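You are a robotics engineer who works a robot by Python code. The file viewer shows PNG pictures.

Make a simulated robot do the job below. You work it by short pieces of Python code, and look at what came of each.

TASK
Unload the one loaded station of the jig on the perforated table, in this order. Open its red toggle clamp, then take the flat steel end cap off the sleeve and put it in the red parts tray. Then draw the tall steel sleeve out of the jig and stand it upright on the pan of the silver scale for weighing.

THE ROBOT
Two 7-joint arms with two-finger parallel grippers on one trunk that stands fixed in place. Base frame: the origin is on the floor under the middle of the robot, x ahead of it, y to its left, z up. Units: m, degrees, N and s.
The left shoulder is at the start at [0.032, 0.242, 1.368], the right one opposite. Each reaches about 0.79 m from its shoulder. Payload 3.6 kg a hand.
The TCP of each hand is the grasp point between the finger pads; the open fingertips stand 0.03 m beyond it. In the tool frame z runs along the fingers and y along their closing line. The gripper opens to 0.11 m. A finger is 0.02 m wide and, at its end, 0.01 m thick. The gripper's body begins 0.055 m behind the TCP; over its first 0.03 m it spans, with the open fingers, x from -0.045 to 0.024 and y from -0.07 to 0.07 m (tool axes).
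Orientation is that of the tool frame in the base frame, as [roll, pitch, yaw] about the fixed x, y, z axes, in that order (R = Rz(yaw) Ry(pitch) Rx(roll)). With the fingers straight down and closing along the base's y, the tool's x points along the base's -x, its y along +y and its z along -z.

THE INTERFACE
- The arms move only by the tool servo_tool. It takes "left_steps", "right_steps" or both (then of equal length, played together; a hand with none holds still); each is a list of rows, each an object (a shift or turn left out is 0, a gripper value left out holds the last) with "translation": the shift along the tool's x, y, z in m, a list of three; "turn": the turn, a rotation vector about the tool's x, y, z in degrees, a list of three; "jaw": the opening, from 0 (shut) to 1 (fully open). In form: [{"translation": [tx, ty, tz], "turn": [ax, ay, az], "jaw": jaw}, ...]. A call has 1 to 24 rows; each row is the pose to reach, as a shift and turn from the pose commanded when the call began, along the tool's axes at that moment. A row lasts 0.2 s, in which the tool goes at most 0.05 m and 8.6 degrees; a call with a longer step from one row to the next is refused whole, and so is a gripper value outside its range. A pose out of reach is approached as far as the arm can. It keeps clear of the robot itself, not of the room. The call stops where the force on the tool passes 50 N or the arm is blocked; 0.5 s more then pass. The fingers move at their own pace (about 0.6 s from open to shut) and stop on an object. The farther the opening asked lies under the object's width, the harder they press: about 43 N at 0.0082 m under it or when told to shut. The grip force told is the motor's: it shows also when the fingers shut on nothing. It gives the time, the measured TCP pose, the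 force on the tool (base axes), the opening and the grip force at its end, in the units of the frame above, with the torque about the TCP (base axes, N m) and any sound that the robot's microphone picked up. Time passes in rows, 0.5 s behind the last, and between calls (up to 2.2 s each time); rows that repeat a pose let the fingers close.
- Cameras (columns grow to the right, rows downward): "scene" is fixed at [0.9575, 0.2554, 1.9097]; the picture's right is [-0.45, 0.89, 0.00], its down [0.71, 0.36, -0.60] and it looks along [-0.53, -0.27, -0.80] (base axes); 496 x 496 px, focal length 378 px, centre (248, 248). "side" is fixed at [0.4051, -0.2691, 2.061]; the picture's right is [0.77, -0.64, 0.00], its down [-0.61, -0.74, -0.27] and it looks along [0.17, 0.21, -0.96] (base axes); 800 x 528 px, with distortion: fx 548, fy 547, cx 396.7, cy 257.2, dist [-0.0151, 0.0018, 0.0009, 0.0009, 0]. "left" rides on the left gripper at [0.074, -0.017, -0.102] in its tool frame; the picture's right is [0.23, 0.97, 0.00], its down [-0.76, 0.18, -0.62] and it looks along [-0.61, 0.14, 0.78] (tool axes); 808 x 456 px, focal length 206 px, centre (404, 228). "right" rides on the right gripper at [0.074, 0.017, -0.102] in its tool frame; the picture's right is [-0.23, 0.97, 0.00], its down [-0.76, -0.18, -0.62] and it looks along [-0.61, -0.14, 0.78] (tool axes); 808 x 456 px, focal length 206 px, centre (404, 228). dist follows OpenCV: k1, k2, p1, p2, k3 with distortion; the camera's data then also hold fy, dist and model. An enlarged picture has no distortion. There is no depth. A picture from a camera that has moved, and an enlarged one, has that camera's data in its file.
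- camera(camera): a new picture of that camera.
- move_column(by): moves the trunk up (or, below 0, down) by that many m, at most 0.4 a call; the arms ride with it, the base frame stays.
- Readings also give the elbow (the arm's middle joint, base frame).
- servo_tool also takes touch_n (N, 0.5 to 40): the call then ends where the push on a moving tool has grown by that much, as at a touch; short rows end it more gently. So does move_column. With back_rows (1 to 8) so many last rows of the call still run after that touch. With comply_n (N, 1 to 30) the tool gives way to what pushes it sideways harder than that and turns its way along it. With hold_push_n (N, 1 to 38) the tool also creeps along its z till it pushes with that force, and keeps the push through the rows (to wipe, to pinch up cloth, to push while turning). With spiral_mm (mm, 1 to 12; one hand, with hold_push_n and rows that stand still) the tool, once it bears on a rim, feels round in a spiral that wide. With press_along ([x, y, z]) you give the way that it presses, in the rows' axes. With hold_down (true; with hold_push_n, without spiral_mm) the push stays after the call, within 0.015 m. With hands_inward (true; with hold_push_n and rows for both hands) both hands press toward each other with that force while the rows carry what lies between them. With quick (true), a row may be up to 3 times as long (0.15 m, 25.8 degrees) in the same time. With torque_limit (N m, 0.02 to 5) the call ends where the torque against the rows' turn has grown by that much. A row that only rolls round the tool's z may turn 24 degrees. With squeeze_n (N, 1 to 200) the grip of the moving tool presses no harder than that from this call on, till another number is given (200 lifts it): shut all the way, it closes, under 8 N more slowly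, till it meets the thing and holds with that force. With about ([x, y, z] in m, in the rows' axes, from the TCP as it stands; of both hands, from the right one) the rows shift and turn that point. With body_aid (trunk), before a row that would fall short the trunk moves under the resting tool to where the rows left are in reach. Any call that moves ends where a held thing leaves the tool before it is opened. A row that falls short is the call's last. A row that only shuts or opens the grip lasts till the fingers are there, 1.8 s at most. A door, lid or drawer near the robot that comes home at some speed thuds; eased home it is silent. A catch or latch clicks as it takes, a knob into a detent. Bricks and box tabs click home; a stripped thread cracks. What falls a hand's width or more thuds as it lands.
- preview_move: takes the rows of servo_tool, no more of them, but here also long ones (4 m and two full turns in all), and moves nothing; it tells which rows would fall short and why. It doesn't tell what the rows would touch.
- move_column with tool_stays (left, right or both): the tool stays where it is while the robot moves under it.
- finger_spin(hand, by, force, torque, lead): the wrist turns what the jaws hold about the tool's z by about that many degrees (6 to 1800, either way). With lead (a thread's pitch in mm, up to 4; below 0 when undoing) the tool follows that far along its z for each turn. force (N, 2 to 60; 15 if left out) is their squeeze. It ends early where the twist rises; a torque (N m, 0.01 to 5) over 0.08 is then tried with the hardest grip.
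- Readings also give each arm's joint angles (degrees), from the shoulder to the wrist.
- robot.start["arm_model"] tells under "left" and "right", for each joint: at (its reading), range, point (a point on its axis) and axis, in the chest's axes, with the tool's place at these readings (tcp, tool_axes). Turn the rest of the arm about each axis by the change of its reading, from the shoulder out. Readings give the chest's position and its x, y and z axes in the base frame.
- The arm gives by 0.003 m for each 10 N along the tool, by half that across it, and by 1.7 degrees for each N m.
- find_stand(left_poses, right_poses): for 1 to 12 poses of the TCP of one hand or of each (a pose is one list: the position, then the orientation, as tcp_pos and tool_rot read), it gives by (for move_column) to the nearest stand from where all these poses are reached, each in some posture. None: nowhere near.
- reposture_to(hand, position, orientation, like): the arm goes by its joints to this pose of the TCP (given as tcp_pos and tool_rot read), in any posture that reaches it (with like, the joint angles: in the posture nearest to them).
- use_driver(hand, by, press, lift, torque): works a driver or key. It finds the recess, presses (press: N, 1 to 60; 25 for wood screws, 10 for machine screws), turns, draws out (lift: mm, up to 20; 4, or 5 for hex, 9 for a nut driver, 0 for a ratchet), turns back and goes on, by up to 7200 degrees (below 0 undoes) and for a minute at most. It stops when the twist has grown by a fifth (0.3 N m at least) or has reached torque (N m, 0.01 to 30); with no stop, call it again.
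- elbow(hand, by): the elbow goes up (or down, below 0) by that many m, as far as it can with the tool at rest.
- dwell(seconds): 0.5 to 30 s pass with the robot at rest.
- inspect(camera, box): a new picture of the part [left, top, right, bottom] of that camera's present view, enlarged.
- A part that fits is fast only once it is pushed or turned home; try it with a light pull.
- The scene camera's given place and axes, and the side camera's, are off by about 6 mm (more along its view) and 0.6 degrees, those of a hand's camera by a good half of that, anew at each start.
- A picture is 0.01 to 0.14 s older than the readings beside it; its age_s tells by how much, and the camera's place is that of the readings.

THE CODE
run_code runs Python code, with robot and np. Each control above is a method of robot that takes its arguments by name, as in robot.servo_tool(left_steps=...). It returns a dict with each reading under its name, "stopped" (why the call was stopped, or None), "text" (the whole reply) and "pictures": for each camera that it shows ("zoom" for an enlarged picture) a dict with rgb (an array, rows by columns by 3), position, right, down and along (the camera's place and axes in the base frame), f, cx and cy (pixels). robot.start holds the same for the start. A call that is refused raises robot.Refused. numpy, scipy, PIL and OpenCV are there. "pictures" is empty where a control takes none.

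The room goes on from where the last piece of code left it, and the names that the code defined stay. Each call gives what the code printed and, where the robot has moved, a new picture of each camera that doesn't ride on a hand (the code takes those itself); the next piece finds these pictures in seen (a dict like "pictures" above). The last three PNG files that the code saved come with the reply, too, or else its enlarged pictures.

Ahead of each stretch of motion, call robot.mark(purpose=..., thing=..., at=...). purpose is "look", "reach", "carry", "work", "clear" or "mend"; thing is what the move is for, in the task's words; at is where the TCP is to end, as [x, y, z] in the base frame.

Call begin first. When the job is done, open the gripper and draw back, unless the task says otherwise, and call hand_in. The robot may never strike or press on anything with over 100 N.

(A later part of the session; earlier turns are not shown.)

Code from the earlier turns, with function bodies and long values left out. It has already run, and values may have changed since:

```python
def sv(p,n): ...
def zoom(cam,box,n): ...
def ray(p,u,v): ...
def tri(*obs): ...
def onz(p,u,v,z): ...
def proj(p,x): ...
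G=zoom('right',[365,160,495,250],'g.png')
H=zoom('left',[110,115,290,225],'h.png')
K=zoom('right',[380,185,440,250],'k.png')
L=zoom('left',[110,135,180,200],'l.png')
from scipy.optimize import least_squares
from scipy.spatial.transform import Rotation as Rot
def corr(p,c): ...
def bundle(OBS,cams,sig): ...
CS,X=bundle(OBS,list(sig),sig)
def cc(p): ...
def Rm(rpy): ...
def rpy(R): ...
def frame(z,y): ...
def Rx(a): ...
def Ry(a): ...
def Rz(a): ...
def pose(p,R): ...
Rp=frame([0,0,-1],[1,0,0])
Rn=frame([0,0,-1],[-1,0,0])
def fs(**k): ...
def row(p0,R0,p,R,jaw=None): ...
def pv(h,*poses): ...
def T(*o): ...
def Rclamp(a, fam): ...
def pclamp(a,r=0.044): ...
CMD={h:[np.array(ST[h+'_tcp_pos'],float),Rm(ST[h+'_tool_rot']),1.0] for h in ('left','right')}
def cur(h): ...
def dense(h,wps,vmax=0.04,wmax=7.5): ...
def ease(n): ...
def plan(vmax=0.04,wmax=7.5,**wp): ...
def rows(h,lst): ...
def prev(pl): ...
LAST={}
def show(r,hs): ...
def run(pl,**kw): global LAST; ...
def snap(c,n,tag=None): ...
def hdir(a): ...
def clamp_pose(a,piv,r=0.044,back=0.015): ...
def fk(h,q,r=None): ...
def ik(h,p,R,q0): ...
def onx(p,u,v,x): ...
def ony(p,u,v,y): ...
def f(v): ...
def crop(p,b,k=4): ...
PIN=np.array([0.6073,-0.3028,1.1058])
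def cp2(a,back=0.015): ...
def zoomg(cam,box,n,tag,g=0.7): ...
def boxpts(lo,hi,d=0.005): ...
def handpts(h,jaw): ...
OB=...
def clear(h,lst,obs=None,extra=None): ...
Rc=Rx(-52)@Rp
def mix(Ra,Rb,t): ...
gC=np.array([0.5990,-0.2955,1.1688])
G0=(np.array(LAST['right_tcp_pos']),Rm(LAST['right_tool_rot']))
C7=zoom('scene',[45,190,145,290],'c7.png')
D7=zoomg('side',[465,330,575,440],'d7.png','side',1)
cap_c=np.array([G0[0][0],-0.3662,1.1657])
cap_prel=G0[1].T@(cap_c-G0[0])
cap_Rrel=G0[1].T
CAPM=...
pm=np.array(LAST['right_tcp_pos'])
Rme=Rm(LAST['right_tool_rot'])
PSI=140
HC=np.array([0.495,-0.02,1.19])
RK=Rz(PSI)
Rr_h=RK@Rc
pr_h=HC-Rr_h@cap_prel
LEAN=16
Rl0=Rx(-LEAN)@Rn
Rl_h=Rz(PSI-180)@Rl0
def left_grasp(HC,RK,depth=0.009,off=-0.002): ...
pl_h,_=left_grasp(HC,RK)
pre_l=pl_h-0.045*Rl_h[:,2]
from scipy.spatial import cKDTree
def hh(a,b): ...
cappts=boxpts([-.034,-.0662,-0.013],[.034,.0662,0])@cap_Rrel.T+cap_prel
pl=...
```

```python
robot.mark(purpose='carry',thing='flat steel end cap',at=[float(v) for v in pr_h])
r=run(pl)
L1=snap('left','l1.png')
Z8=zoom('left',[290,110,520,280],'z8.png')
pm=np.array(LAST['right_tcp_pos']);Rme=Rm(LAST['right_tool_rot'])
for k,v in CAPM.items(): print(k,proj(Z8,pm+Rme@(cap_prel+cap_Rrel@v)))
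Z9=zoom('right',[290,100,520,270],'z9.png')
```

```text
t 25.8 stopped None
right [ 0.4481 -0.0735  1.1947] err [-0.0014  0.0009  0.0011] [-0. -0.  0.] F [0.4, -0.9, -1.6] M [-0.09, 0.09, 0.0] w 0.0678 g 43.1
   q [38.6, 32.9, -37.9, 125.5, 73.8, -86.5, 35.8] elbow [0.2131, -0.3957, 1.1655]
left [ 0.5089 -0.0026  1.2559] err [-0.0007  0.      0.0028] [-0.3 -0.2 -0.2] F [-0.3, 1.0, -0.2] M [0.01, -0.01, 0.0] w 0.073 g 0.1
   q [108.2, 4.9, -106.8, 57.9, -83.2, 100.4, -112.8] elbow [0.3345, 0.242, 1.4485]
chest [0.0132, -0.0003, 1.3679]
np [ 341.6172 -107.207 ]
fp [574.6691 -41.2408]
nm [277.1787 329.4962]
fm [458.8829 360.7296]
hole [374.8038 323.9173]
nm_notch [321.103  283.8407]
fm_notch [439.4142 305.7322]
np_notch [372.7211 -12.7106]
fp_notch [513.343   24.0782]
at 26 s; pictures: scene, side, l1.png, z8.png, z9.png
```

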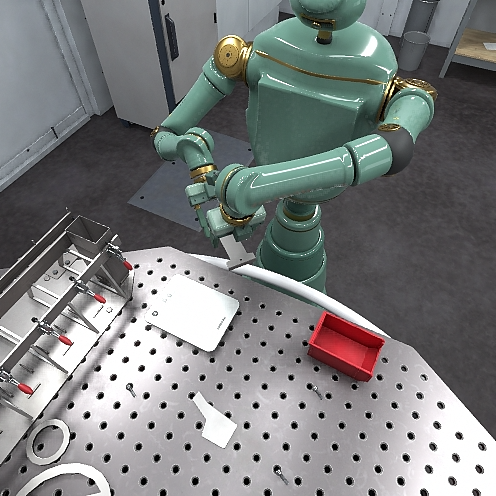

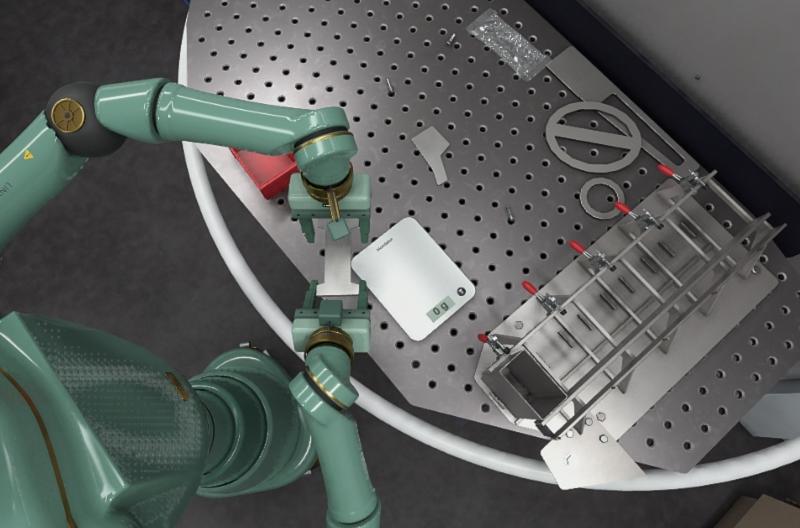

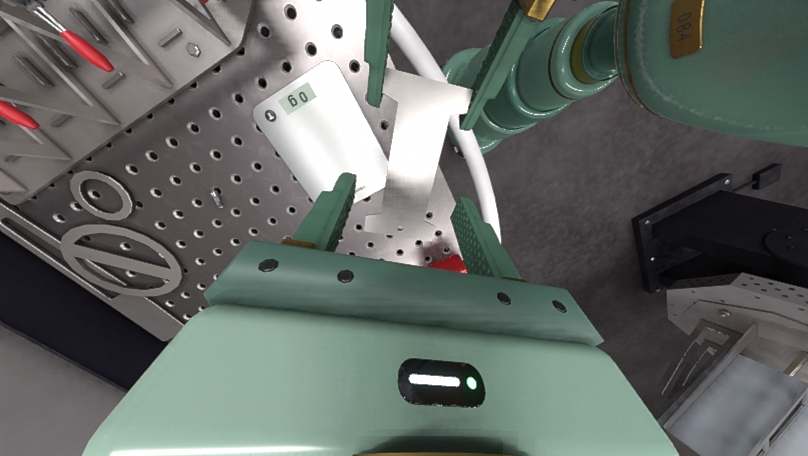

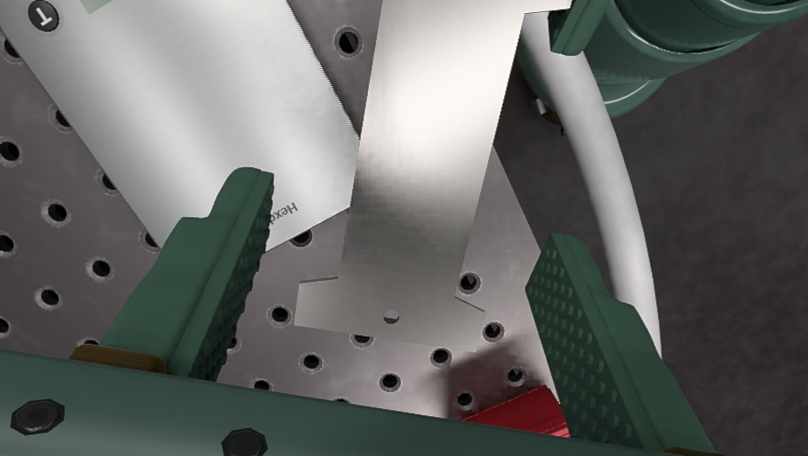

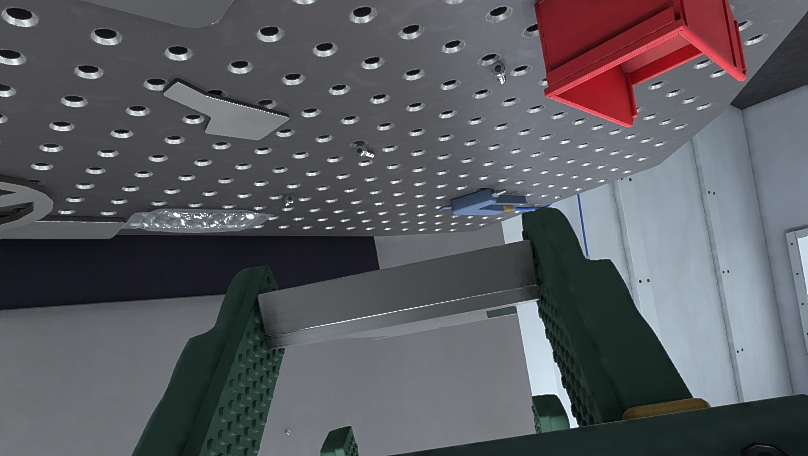

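```python
Y1=zoom('left',[340,55,490,250],'y1.png')
Y2=zoom('side',[290,215,390,315],'y2.png');Y2['cam']='side'
```

```text
at 26 s; pictures: y1.png, y2.png
```

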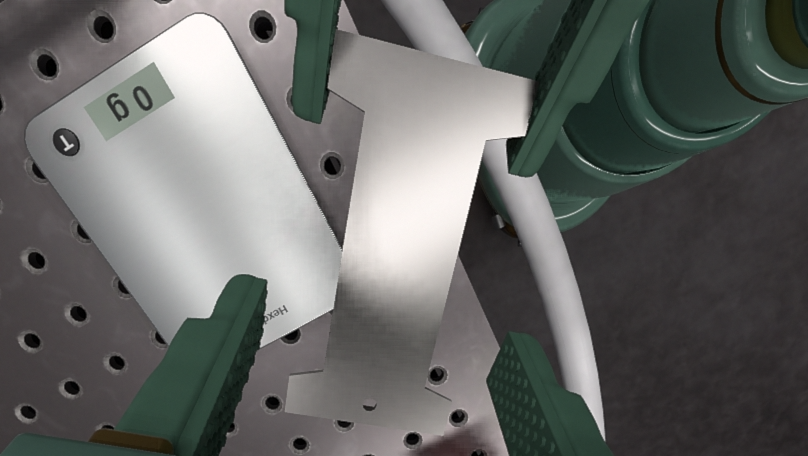

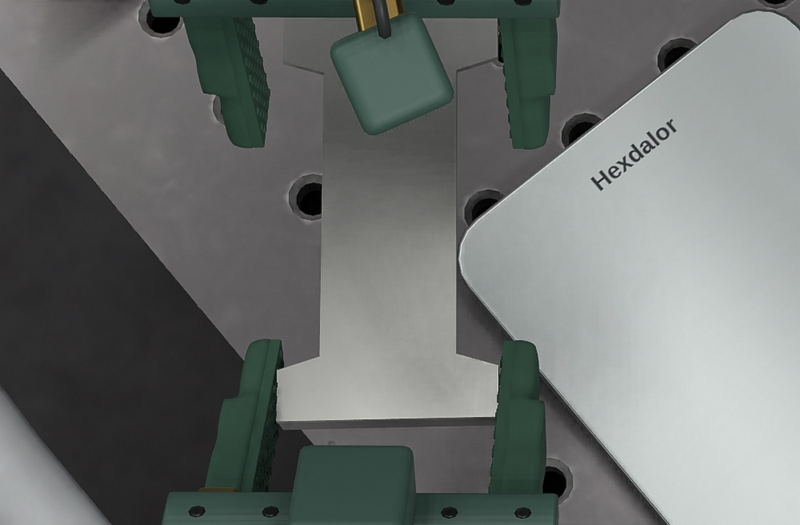

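```python
RK0=Rme@cap_Rrel;HC0=pm+Rme@cap_prel
def fitcap(obs,H0,R0,sp=0.01,sr=2):
    def f(v):
        R=Rot.from_rotvec(v[3:]).as_matrix()@R0;o=[]
        for p,m,uv in obs: o+=list((proj(p,H0+v[:3]+R@np.array(m))-uv)/1.5)
        return np.r_[o,v[:3]/sp,v[3:]/np.radians(sr)]
    s=least_squares(f,np.zeros(6),x_scale=0.01);print('d',s.x[:3],'in cap frame',R0.T@s.x[:3],np.degrees(R0.T@s.x[3:]),'res',np.abs(s.fun).max())
    return H0+s.x[:3],Rot.from_rotvec(s.x[3:]).as_matrix()@R0
oL=[(Y1,CAPM['np'],(337,30)),(Y1,CAPM['fp'],(533,79)),(Y1,CAPM['np_notch'],(363,111)),(Y1,CAPM['fp_notch'],(486,141)),(Y1,CAPM['hole'],(370,405)),(Y1,CAPM['nm'],(285,412)),(Y1,CAPM['nm_notch'],(323,372)),(Y1,CAPM['fm_notch'],(425,389))]
H1,RK1=fitcap(oL,HC0,RK0)
oS=[(cc(Y2),CAPM['np'],(497,417)),(cc(Y2),CAPM['fp'],(277,422)),(cc(Y2),CAPM['np_notch'],(456,353)),(cc(Y2),CAPM['fp_notch'],(319,356)),(cc(Y2),CAPM['nm_notch'],(457,70)),(cc(Y2),CAPM['fm_notch'],(324,73))]
H2_,RK2=fitcap(oS,HC0,RK0)
plm=np.array(LAST['left_tcp_pos']);Rlm=Rm(LAST['left_tool_rot'])
for sy in (-1,1):
    for sx in (1,-1): print(sy,sx,proj(Z8,plm+Rlm@[0.009*sx,sy*0.0365,0.03]),proj(cc(Y2),plm+Rlm@[0.009*sx,sy*0.0365,0.03]))
print(HC0,H1,H2_)
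```

```text
d [-0.0054 -0.0003 -0.0017] in cap frame [ 0.004   0.0036 -0.0017] [-1.6424  0.5009  1.5101] res 1.9277571140435914
d [-0.0017 -0.0005 -0.0024] in cap frame [ 0.001   0.0014 -0.0024] [-0.5741  1.1126  1.066 ] res 0.686730349472441
-1 1 [271.4528 173.9183] [504.6969 153.2853]
-1 -1 [265.7816 234.2372] [507.1811 103.5635]
1 1 [540.8184 231.8087] [262.2598 151.7115]
1 -1 [517.3121 284.3615] [267.3544 102.0176]
[ 0.4936 -0.0191  1.1911] [ 0.4882 -0.0193  1.1894] [ 0.4919 -0.0196  1.1887]
at 26 s; pictures: none, as the robot has not moved
```

```python
HK=HC0+RK0@[0.0012,0.002,-0.0018];RKK=RK0@Rz(1.2)@Rx(-0.8)
pg,Rg=left_grasp(HK,RKK,depth=0.009,off=0.0)
errL=plm-CMD['left'][0];print(pg,errL)
pgc=pg-np.array([errL[0]*0.5,errL[1]*0.5,0.002])
robot.mark(purpose='reach',thing='flat steel end cap',at=[float(v) for v in pg])
pl=plan(vmax=0.018,left=[(pgc,Rg,0.56)])
pl['left']+=[(pgc,Rg,0.0)]
r=run(pl)
print(r['right_wrist_force'],r['right_grip_width'])
Y3=zoom('left',[300,60,510,280],'y3.png')
Z9=zoom('right',[290,130,520,300],'z9.png')
Y4=zoom('scene',[185,190,285,290],'y4.png')
```

```text
[ 0.4963 -0.0136  1.2093] [-0.0007  0.      0.0028]
t 28.0 stopped None
left [ 0.496  -0.0129  1.2081] err [-0.0007  0.0007  0.0008] [ 0.1  0.3 -0.1] F [-2.0, 1.5, -0.8] M [-0.02, 0.05, -0.04] w 0.0413 g 43.2
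   q [104.0, 5.5, -106.9, 63.5, -84.9, 93.0, -104.2] elbow [0.3405, 0.2438, 1.4237]
chest [0.0134, -0.0003, 1.3678]
[1.1, -1.9, -1.9] 0.0678
at 28 s; pictures: scene, side, y3.png, z9.png, y4.png
```

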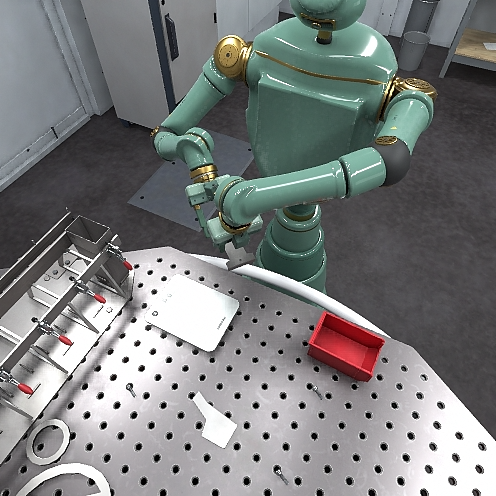

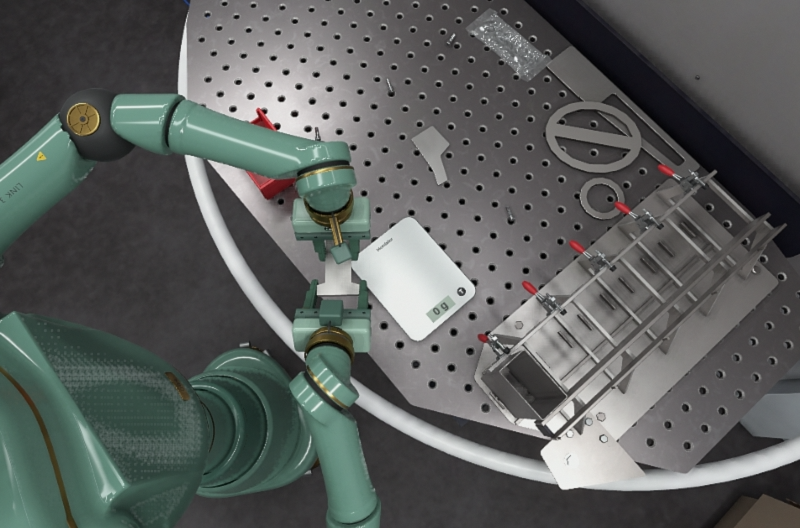

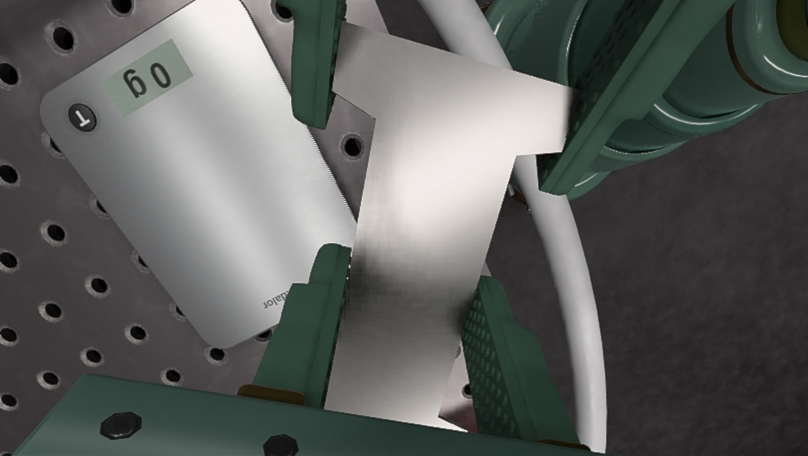

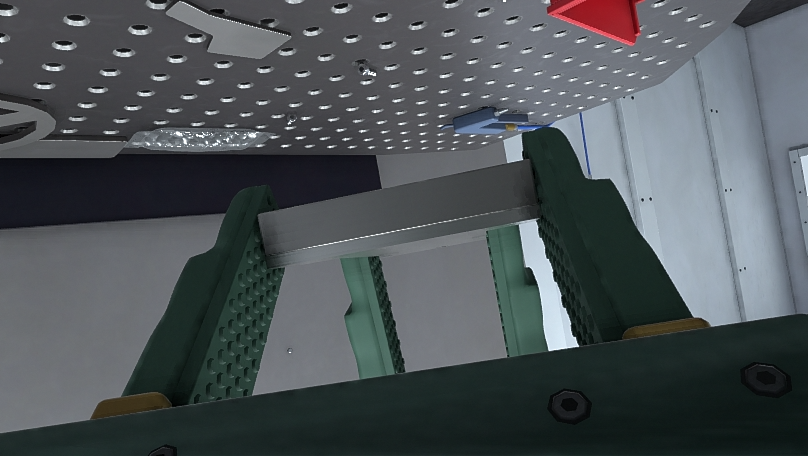

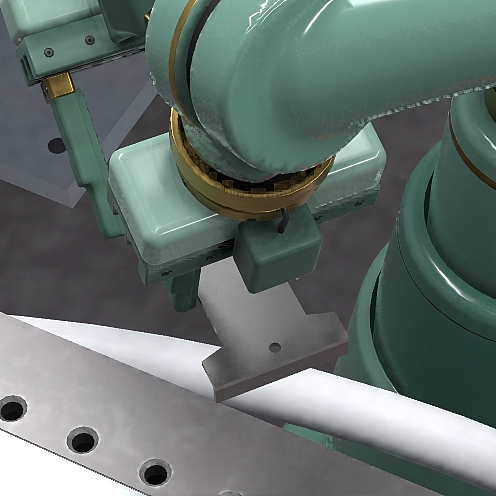

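```python
GL=(np.array(LAST['left_tcp_pos']),Rm(LAST['left_tool_rot']))
A5=zoomg('side',[462,312,542,372],'a5.png','side',1)
B6=zoomg('scene',[85,225,145,285],'b6.png','scene',0.8)
D8=zoomg('side',[465,330,575,440],'d8.png','side',1)
for a in (50,53,56,59):
    tip=PIN+Rx(-(a-20))@(X['tip']-PIN);print(a,proj(cc(A5),tip),proj(cc(B6),tip))
```

```text
50 [180.3712 178.1251] [400.3553 368.4014]
53 [185.8774 187.6262] [396.4964 369.5683]
56 [191.8104 197.4386] [392.2838 370.3999]
59 [198.1545 207.5379] [387.7305 370.8966]
at 28 s; pictures: a5.png, b6.png, d8.png
```

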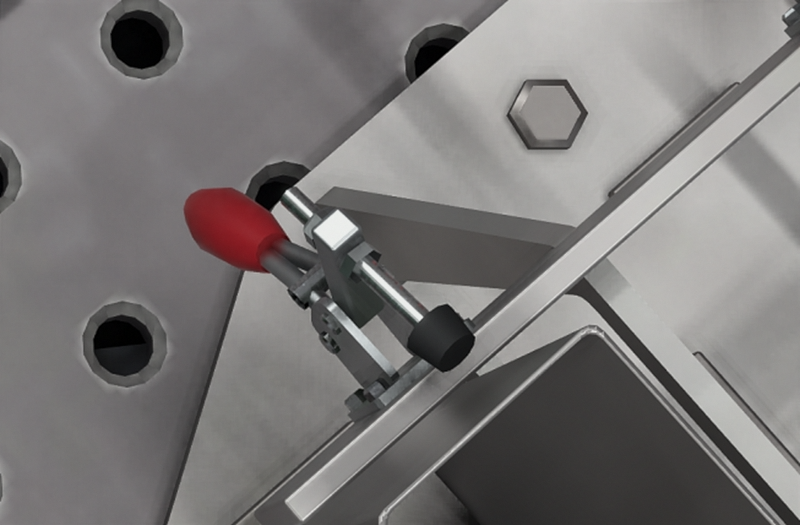

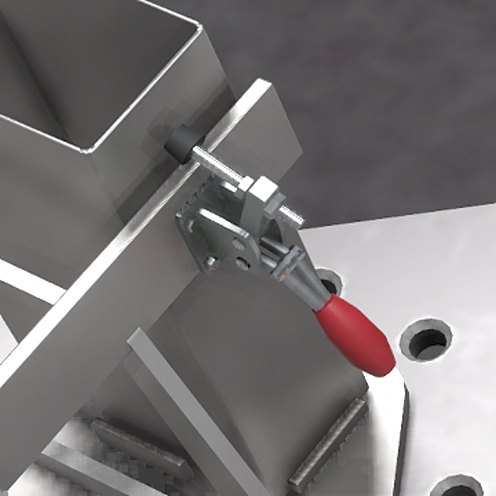

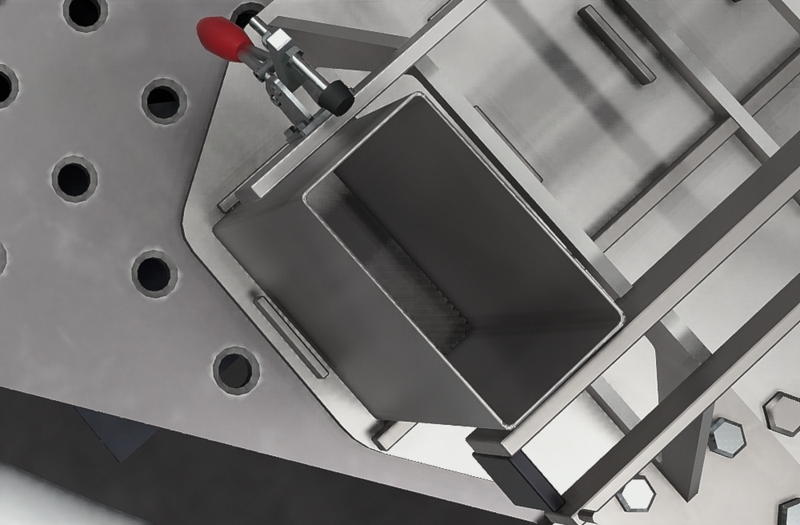

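```python
capL_p=GL[1].T@(HK-GL[0]);capL_R=GL[1].T@RKK
def left_for(H,RK): 
    R=RK@capL_R.T;return H-R@capL_p,R
RKT=Rz(180-2.6)
pT,RT=left_for(np.array([0.5255,0.307,1.085]),RKT)
prr,Rrr,_=CMD['right'];pll,Rll,_=CMD['left']
CMD['right'][2]=0.84
pc,Rcl=cp2(57.5,0.07)
pl=plan(vmax=0.035,right=[(prr-0.045*Rrr[:,2],Rrr,0.84),([0.46,-0.22,1.15],mix(Rrr,Rcl,0.6),0.5),(cp2(57.5,0.10)[0],Rcl,0.3),(pc,Rcl,0.28)],
        left=[(pll+RKK@[0,-0.02,0],Rll),([0.52,0.16,1.19],mix(Rll,RT,0.6)),(pT,RT)])
pl['left']=[(p,R,None) for p,R,j in pl['left']]
print(prev(pl));print([hh(a,(b[0],b[1],0.38)) for a,b in zip(pl['right'],pl['left'])])
capptsL=boxpts([-.034,-.0662,-0.013],[.034,.0662,0])@capL_R.T+capL_p
print([round(float(cKDTree(capptsL@b[1].T+b[0]).query(handpts('right',a[2])@a[1].T+a[0])[0].min()),3) for a,b in zip(pl['right'],pl['left'])])
OB.pop('cap');print(clear('right',pl['right']))
CMD['right'][2]=0.0
```

```text
(13, 'every row is in reach')
[0.065, 0.106, 0.136, 0.166, 0.205, 0.251, 0.299, 0.347, 0.397, 0.433, 0.459, 0.472, 0.477]
[0.014, 0.057, 0.089, 0.127, 0.169, 0.217, 0.267, 0.317, 0.369, 0.412, 0.442, 0.455, 0.46]
{'table': (0.0739, 12), 'sleeve': (0.0218, 12), 'rail': (0.0212, 12), 'back': (0.0865, 12), 'clamp': (0.0267, 12), 'handle': (0.0287, 12), 'gusset': (0.0737, 12), 'cross': (0.076, 12), 'clamp2': (0.1457, 12), 'scale': (0.1132, 12)}
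at 28 s; pictures: scene, side
```

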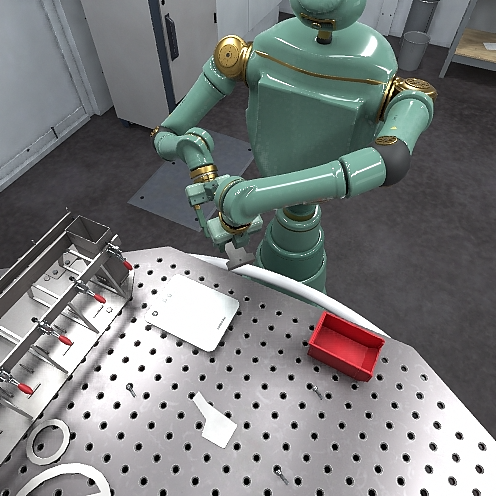

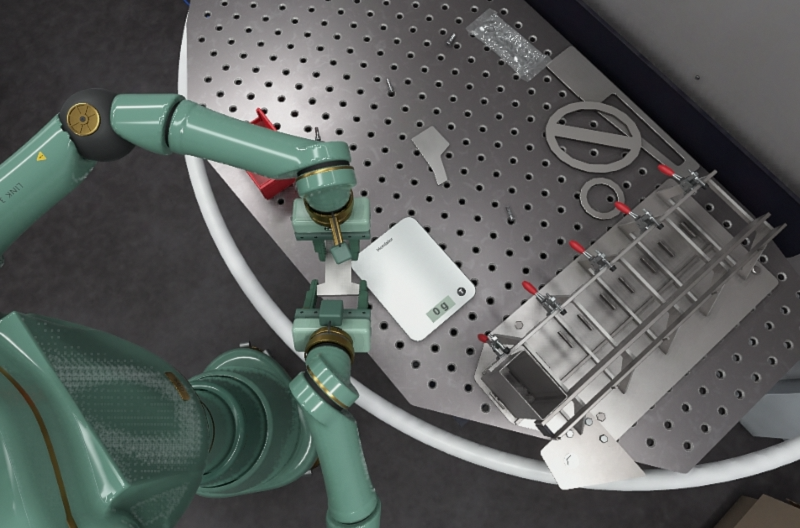

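```python
robot.mark(purpose='clear',thing='flat steel end cap',at=[float(v) for v in prr-0.045*Rrr[:,2]])
r=run({'right':[(prr,Rrr,0.84)]})
print(r['left_grip_width'],r['left_wrist_force'])
if r['left_grip_width']>0.038 and not r['stopped']:
    robot.mark(purpose='carry',thing='flat steel end cap',at=[float(v) for v in pT])
    r=run(pl)
Y5=zoom('left',[270,40,560,300],'y5.png')
Z10=zoom('right',[340,140,480,270],'z10.png')
tip=PIN+Rx(-37.5)@(X['tip']-PIN);print(proj(Z10,tip),proj(Z10,X['pin1']))
M2=zoom('scene',[290,270,410,390],'m2.png');M2['cam']='scene'
```

```text
t 28.8 stopped None
right [ 0.4472 -0.074   1.1944] err [-0.0023  0.0004  0.0008] [ 0.2  0.  -0.2] F [0.5, -0.4, -0.1] M [-0.02, -0.01, 0.03] w 0.0927 g 0.1
   q [38.6, 32.8, -37.9, 125.6, 73.6, -86.6, 36.2] elbow [0.2131, -0.3957, 1.1655]
chest [0.0132, -0.0004, 1.3679]
0.0413 [0.2, -0.5, 1.0]
t 32.0 stopped None
right [ 0.5374 -0.2845  1.089 ] err [-0.0023  0.0005  0.0002] [-0.2 -0.1  0.1] F [1.0, -0.4, -0.3] M [-0.02, -0.01, 0.01] w 0.0308 g 0.1
   q [3.8, 17.5, -1.4, 106.6, 30.7, -34.6, 38.7] elbow [0.0724, -0.3363, 1.0748]
left [0.5239 0.3167 1.1036] err [-0.0013  0.0011 -0.    ] [-0.2 -0.1  0. ] F [0.0, -0.2, 0.5] M [0.03, 0.0, 0.01] w 0.0413 g 42.8
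   q [96.4, 47.2, -114.0, 72.9, -86.1, 78.3, -97.3] elbow [0.2636, 0.4528, 1.3749]
chest [0.012, 0.0001, 1.3703]
[364.2561  52.6522] [386.1889 287.6961]
at 32 s; pictures: scene, side, y5.png, z10.png, m2.png
```

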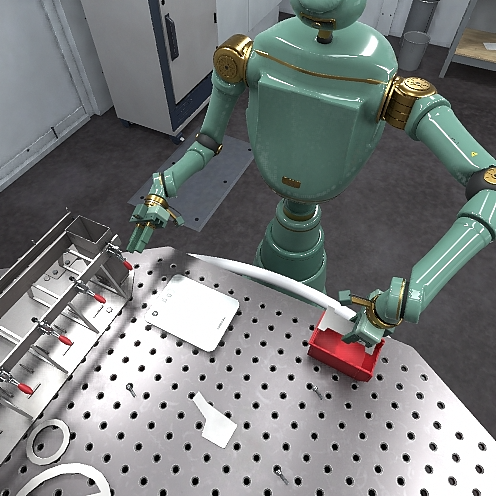

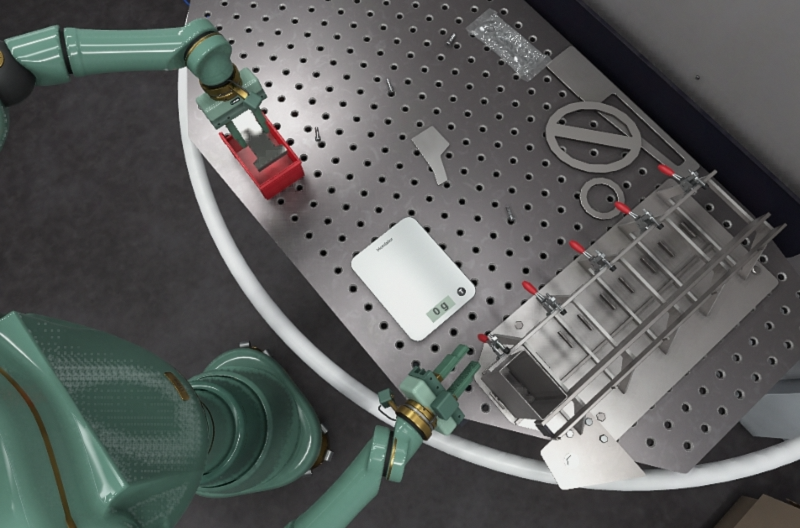

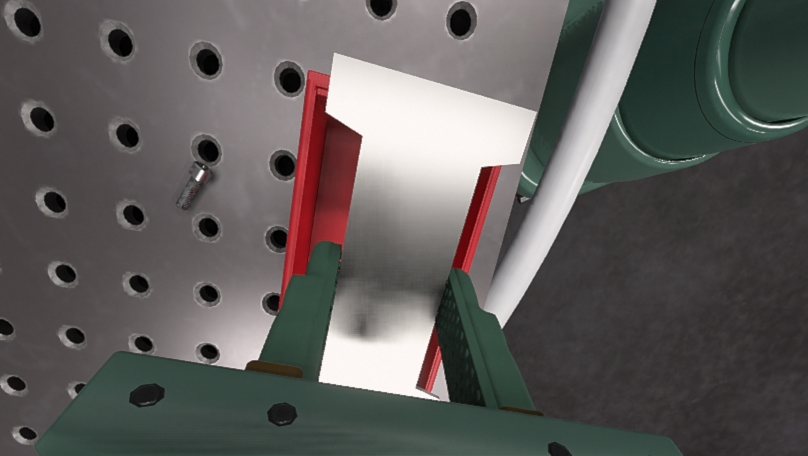

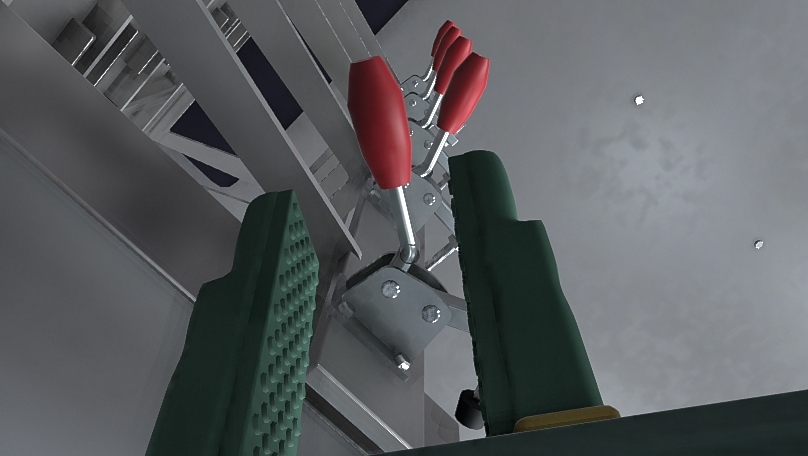

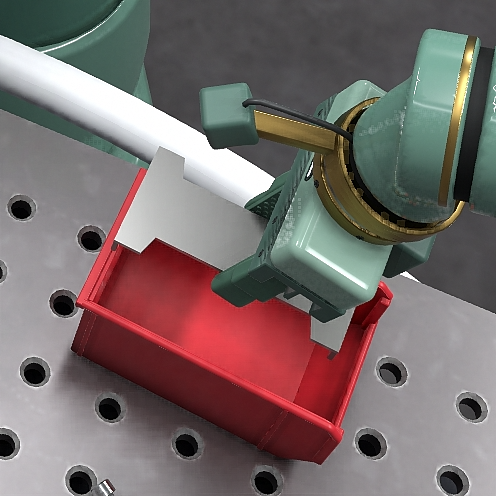

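```python
arc=[(*cp2(a),None) for a in (60,64,68,72,76,79,82,85,88,91,94)]
p,R=cp2(57.5)
pl=plan(vmax=0.02,right=[(p,R,0.24)]);pl['right']+=[(p,R,0.09)]
print(prev({'right':pl['right']+arc}),clear('right',[(a,b,0.11) for a,b,_ in arc],obs=['sleeve','rail','table','gusset','scale']))
robot.mark(purpose='reach',thing='red toggle clamp',at=[float(v) for v in p])
r=run(pl)
if not r['stopped']:
    robot.mark(purpose='work',thing='red toggle clamp',at=[float(v) for v in cp2(85)[0]])
    r=run({'right':arc},touch_n=8)
Z11=zoom('right',[340,140,480,270],'z11.png')
A6=zoomg('side',[462,312,542,372],'a6.png','side',1)
B7=zoomg('scene',[85,225,145,285],'b7.png','scene',0.8)
```

```text
(16, 'every row is in reach') {'table': (0.0412, 10), 'sleeve': (0.0046, 10), 'rail': (0.0113, 10), 'gusset': (0.0206, 0), 'scale': (0.0603, 4)}
t 34.2 stopped None
right [ 0.5909 -0.2772  1.0771] err [-0.0019  0.0001  0.0003] [-0.3 -0.2  0.2] F [-0.1, 3.3, 0.4] M [-0.12, -0.01, 0.06] w 0.0108 g 5.9
   q [13.5, 16.1, -5.3, 93.2, 29.9, -29.9, 35.8] elbow [0.1226, -0.3259, 1.0798]
chest [0.0119, 0.0005, 1.3703]
t 36.8 stopped stopped in row 11 (right hand): the force on the tool changed by as much as was asked; the commanded pose now lies on the row's line, as far along as the tool got
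right [ 0.591  -0.2908  1.071 ] err [-0.0018  0.0087  0.0036] [ 7.4 -0.5  0.3] F [-0.5, 2.0, 2.6] M [0.23, 0.0, 0.03] w 0.0115 g 7.4
   q [13.7, 16.2, -7.1, 93.4, 12.3, -32.9, 25.9] elbow [0.1246, -0.3254, 1.0809]
chest [0.0129, 0.0016, 1.3695]
at 37 s; pictures: scene, side, z11.png, a6.png, b7.png
```

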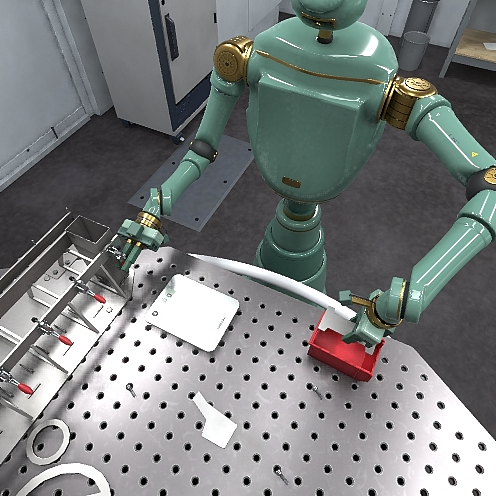

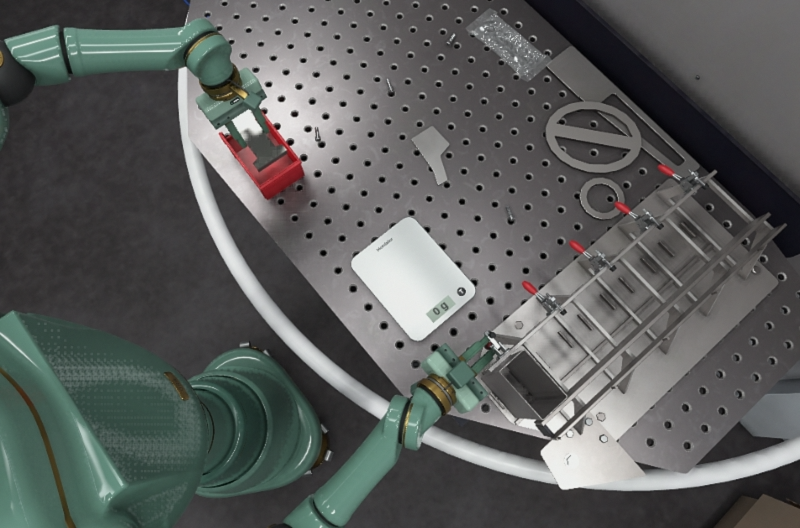

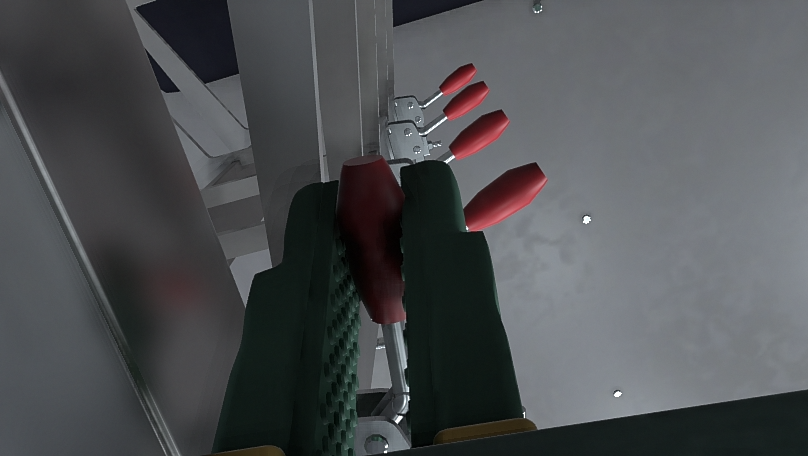

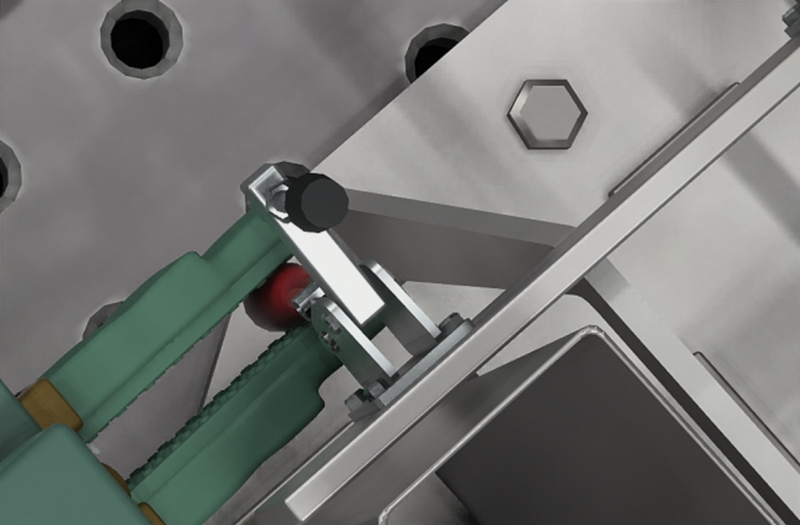

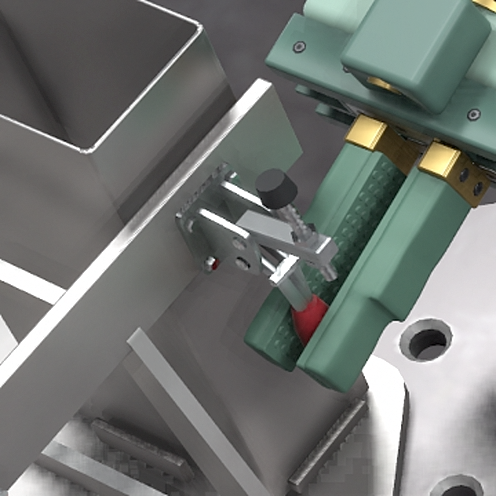

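```python
O2=zoom('side',[205,95,325,205],'o2.png');O2['cam']='side'
M3=zoom('scene',[298,298,388,388],'m3.png');M3['cam']='scene'
Y6=zoom('left',[330,60,500,200],'y6.png')
```

```text
at 37 s; pictures: o2.png, m3.png, y6.png
```

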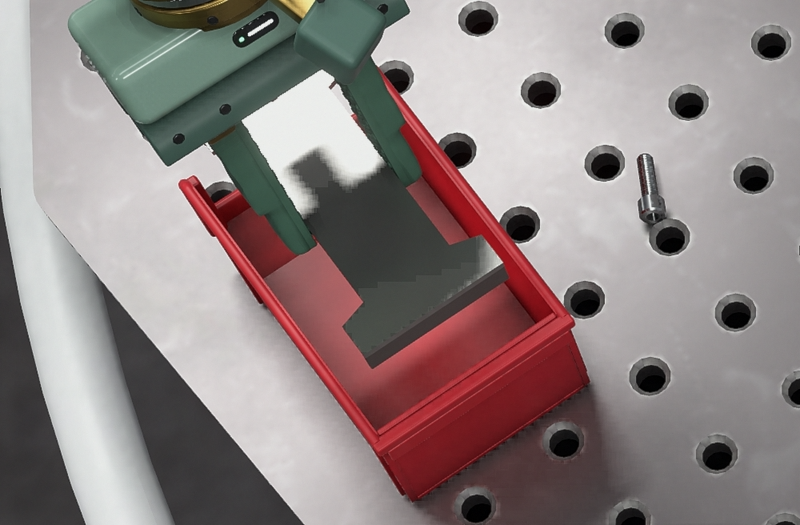

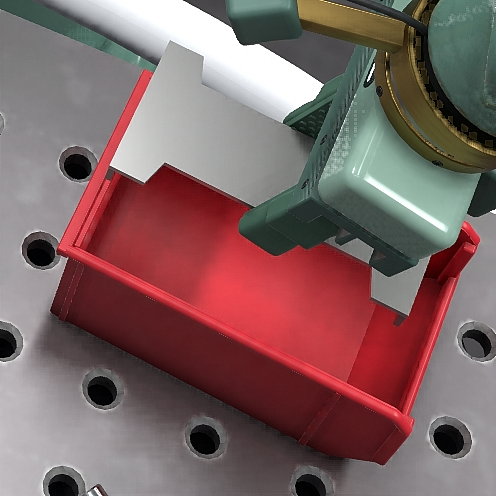

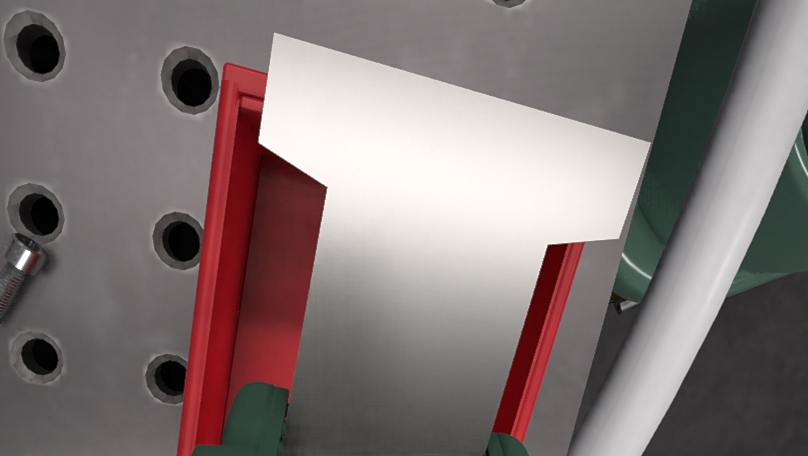

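```python
print('cap far -y',T((O2,503,263),(M3,109,165)),'cap near -y',T((O2,365,358),(M3,170,40)))
print('cap far notch',T((O2,451,245),(M3,165,163)),'near notch',T((O2,363,301),(M3,203,84)))
print('cap far +y',onz(cc(M3),408,314,1.085))
print('tray far corner',T((O2,575,322),(M3,58,250)),'inner',T((O2,553,314),(M3,76,247)))
print('tray near corner',onz(cc(O2),380,450,1.025),'inner',onz(cc(O2),377,432,1.02))
print('tray near +y',T((O2,182,181),(M3,479,237)))
print('floor edge',onz(cc(O2),266,279,0.956),onz(cc(M3),346,381,0.956),onz(cc(M3),376,305,0.956))
print('front lip',T((O2,226,226),(M3,440,280)))
plm=np.array(LAST['left_tcp_pos']);Rlm=Rm(LAST['left_tool_rot']);Hn=plm+Rlm@capL_p;RKn=Rlm@capL_R
print('model cap',Hn,[Hn+RKn@CAPM[k] for k in ('np','fp','nm')])
H3_,RK3=fitcap([(Y6,CAPM['np'],(274,32)),(Y6,CAPM['fp'],(651,142)),(Y6,CAPM['np_notch'],(327,187)),(Y6,CAPM['fp_notch'],(548,245)),(Y5,CAPM['fm_notch'],(416,387))],Hn,RKn)
print([H3_+RK3@CAPM[k] for k in ('np','fp','nm')])
print('tray corner by left cam',onz(Y6,225,64,1.025),onz(Y6,240,97,1.02),onz(Y6,179,455,1.025),onz(Y6,583,243,1.025),onz(Y6,520,436,1.025))
```

```text
cap far -y (array([0.5562, 0.2377, 1.0909]), array([0.0005, 0.0005])) cap near -y (array([0.4881, 0.2406, 1.0895]), array([0.0001, 0.0001]))
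cap far notch (array([0.5446, 0.2583, 1.0903]), array([0.0002, 0.0002])) near notch (array([0.5023, 0.2607, 1.0905]), array([0.0003, 0.0003]))
cap far +y [0.5602 0.3688 1.085 ]
tray far corner (array([0.5729, 0.2297, 1.0259]), array([0.0001, 0.0001])) inner (array([0.5681, 0.2371, 1.0278]), array([0.0008, 0.0008]))
tray near corner [0.4732 0.2358 1.025 ] inner [0.4774 0.2457 1.02  ]
tray near +y (array([0.4812, 0.3957, 1.0229]), array([0.0002, 0.0002]))
floor edge [0.4871 0.372  0.956 ] [0.5416 0.3695 0.956 ] [0.5001 0.3716 0.956 ]
front lip (array([0.4866, 0.3917, 0.9797]), array([0.0002, 0.0002]))
model cap [0.5241 0.309  1.0853] [array([0.5549, 0.2413, 1.0855]), array([0.487 , 0.2445, 1.0855]), array([0.5612, 0.3735, 1.085 ])]
d [-0.0031 -0.002   0.0014] in cap frame [0.003  0.0022 0.0014] [0.983  0.9594 0.1228] res 1.0521406307022214
[array([0.5519, 0.2393, 1.0886]), array([0.484 , 0.2424, 1.0875]), array([0.5579, 0.3716, 1.0859])]
tray corner by left cam [0.5688 0.2319 1.025 ] [0.5651 0.2372 1.02  ] [0.5731 0.3315 1.025 ] [0.4691 0.2546 1.025 ] [0.4725 0.3097 1.025 ]
at 37 s; pictures: none, as the robot has not moved
```

```python
cs=np.array([onz(cc(D8),*uv,1.1625) for uv in [(417,90),(302,197),(507,431),(628,320)]]);print(cs,cs.mean(0))
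print('B',onz(cc(B6),204,24,1.1625),onz(cc(B6),86,154,1.1625))
print('locator',T((G,288,62),(H,506,78)),T((G,289,70),(H,508,83)),T((G,359,55),(H,585,95)))
print('backstop',T((K,276,215),(L,310,172)),T((K,296,213),(L,334,182)))
SC=cs.mean(0)+[-0.0015,0,0]
Rs=Rx(-4)@Rp
gS=np.array([SC[0],SC[1],1.1625-0.030])+np.array([0,0,0])-0.015*Rs[:,2]
print(gS)
prr,Rrr,_=CMD['right'];pll,Rll,_=CMD['left']
RT2=Rx(3)@Rll
def lp(dy,dz,dx=0.0015):
    H=pll+Rll@capL_p+[dx,dy,dz];return H-RT2@capL_p
CMD['right'][2]=0.2
pl=plan(vmax=0.04,right=[(prr-0.055*Rrr[:,2],Rrr,0.22),([0.515,-0.305,1.14],mix(Rrr,Rs,0.3),0.4),([0.545,-0.34,1.225],mix(Rrr,Rs,0.72),0.62),(gS-0.065*Rs[:,2],Rs,0.76)],
     left=[(lp(0.009,-0.03),RT2),(lp(0.009,-0.075),RT2),(lp(0.006,-0.102),RT2)])
CMD['right'][2]=0.09
pl['left']=[(p,R,None) for p,R,j in pl['left']]
OB['clamp']=([0.598,-0.318,1.095],[0.616,-0.266,1.156]);OB['handle']=([0.6,-0.303,1.045],[0.615,-0.286,1.1])
print(prev(pl),clear('right',pl['right'][2:]));print(clear('right',[(gS,Rs,0.76)]))
seq=[pl['right'][i][:2] for i in range(1,len(pl['right']),2)]+[(gS,Rs),(gS+[0,0,0.045],Rs),(gS+[-0.09,0,0.05],Rs),(gS+[-0.09,0.15,0.05],Rs),([0.595,-0.075,gS[2]+0.04],Rs),([0.595,-0.075,gS[2]+0.012],Rs),([0.595,-0.075,gS[2]+0.08],Rs)]
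print(pv('right',*seq))
```

```text
[[ 0.6282 -0.3286  1.1625]
 [ 0.5737 -0.3298  1.1625]
 [ 0.5744 -0.4288  1.1625]
 [ 0.63   -0.429   1.1625]] [ 0.6016 -0.3791  1.1625]
B [ 0.5726 -0.3311  1.1625] [ 0.6283 -0.3303  1.1625]
locator (array([ 0.5651, -0.4005,  0.9688]), array([0.0018, 0.0018])) (array([ 0.5691, -0.401 ,  0.9681]), array([0.0009, 0.0009])) (array([ 0.5699, -0.3626,  0.9628]), array([0.0005, 0.0005]))
backstop (array([ 0.5723, -0.4376,  1.1483]), array([0., 0.])) (array([ 0.5725, -0.4314,  1.1497]), array([0.0004, 0.0004]))
[ 0.6001 -0.378   1.1475]
(17, 'every row is in reach') {'table': (0.0841, 0), 'sleeve': (0.02, 0), 'rail': (0.0112, 0), 'back': (0.0554, 14), 'clamp': (0.0352, 5), 'handle': (0.0403, 0), 'gusset': (0.0841, 0), 'cross': (0.0787, 14), 'clamp2': (0.0807, 14), 'scale': (0.1262, 0)}
{'table': (0.1658, 0), 'sleeve': (0.0139, 0), 'rail': (0.0448, 0), 'back': (0.0399, 0), 'clamp': (0.0551, 0), 'handle': (0.0743, 0), 'gusset': (0.052, 0), 'cross': (0.0138, 0), 'clamp2': (0.0685, 0), 'scale': (0.2234, 0)}
every row is in reach
at 37 s; pictures: scene, side
```

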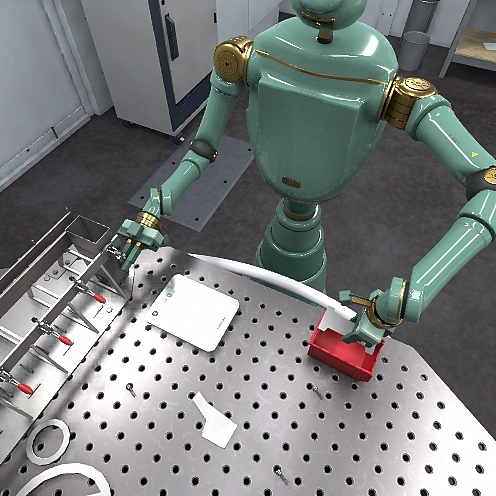

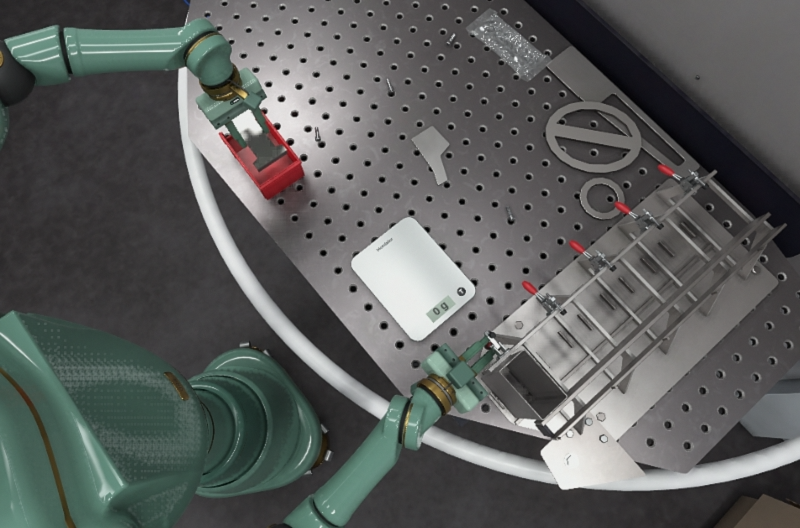

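```python
robot.mark(purpose='clear',thing='red toggle clamp',at=[float(v) for v in prr-0.055*Rrr[:,2]])
r=run({'right':[(prr,Rrr,0.2)]})
CMD['right'][0]=np.array(r['right_tcp_pos']);CMD['right'][1]=Rm(r['right_tool_rot'])
robot.mark(purpose='carry',thing='flat steel end cap',at=[float(v) for v in lp(0.005,-0.12)])
r=run(pl)
Y7=zoom('left',[270,40,560,300],'y7.png')
M4=zoom('scene',[298,298,388,388],'m4.png');M4['cam']='scene'
Z12=zoom('right',[290,130,520,300],'z12.png')
```

```text
t 37.6 stopped None
right [ 0.5913 -0.2911  1.0687] err [ 0.0003 -0.0003 -0.0023] [-0.4 -0.   0.1] F [0.0, 0.6, -1.0] M [0.03, 0.02, -0.02] w 0.0221 g 0.1
   q [13.6, 16.4, -7.0, 93.3, 12.0, -32.4, 25.6] elbow [0.122, -0.3263, 1.0799]
chest [0.0128, 0.0004, 1.3689]
t 41.9 stopped None
right [ 0.6002 -0.375   1.2122] err [ 0.0001 -0.0015 -0.0001] [ 0.1 -0.1 -0.3] F [0.2, 0.4, -0.3] M [-0.01, 0.02, -0.02] w 0.0833 g 0.0
   q [81.1, -2.4, 45.9, 42.0, -1.3, -135.5, 111.5] elbow [0.341, -0.2516, 1.3294]
left [0.5262 0.3201 1.0007] err [-0.0005 -0.0006 -0.0014] [-0.4 -0.3  0. ] F [0.1, 0.0, 0.9] M [-0.01, 0.0, 0.03] w 0.0413 g 43.0
   q [83.5, 41.6, -113.2, 63.2, -86.1, 68.4, -98.0] elbow [0.2806, 0.4267, 1.3228]
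chest [0.013, 0.0002, 1.3684]
at 42 s; pictures: scene, side, y7.png, m4.png, z12.png
```

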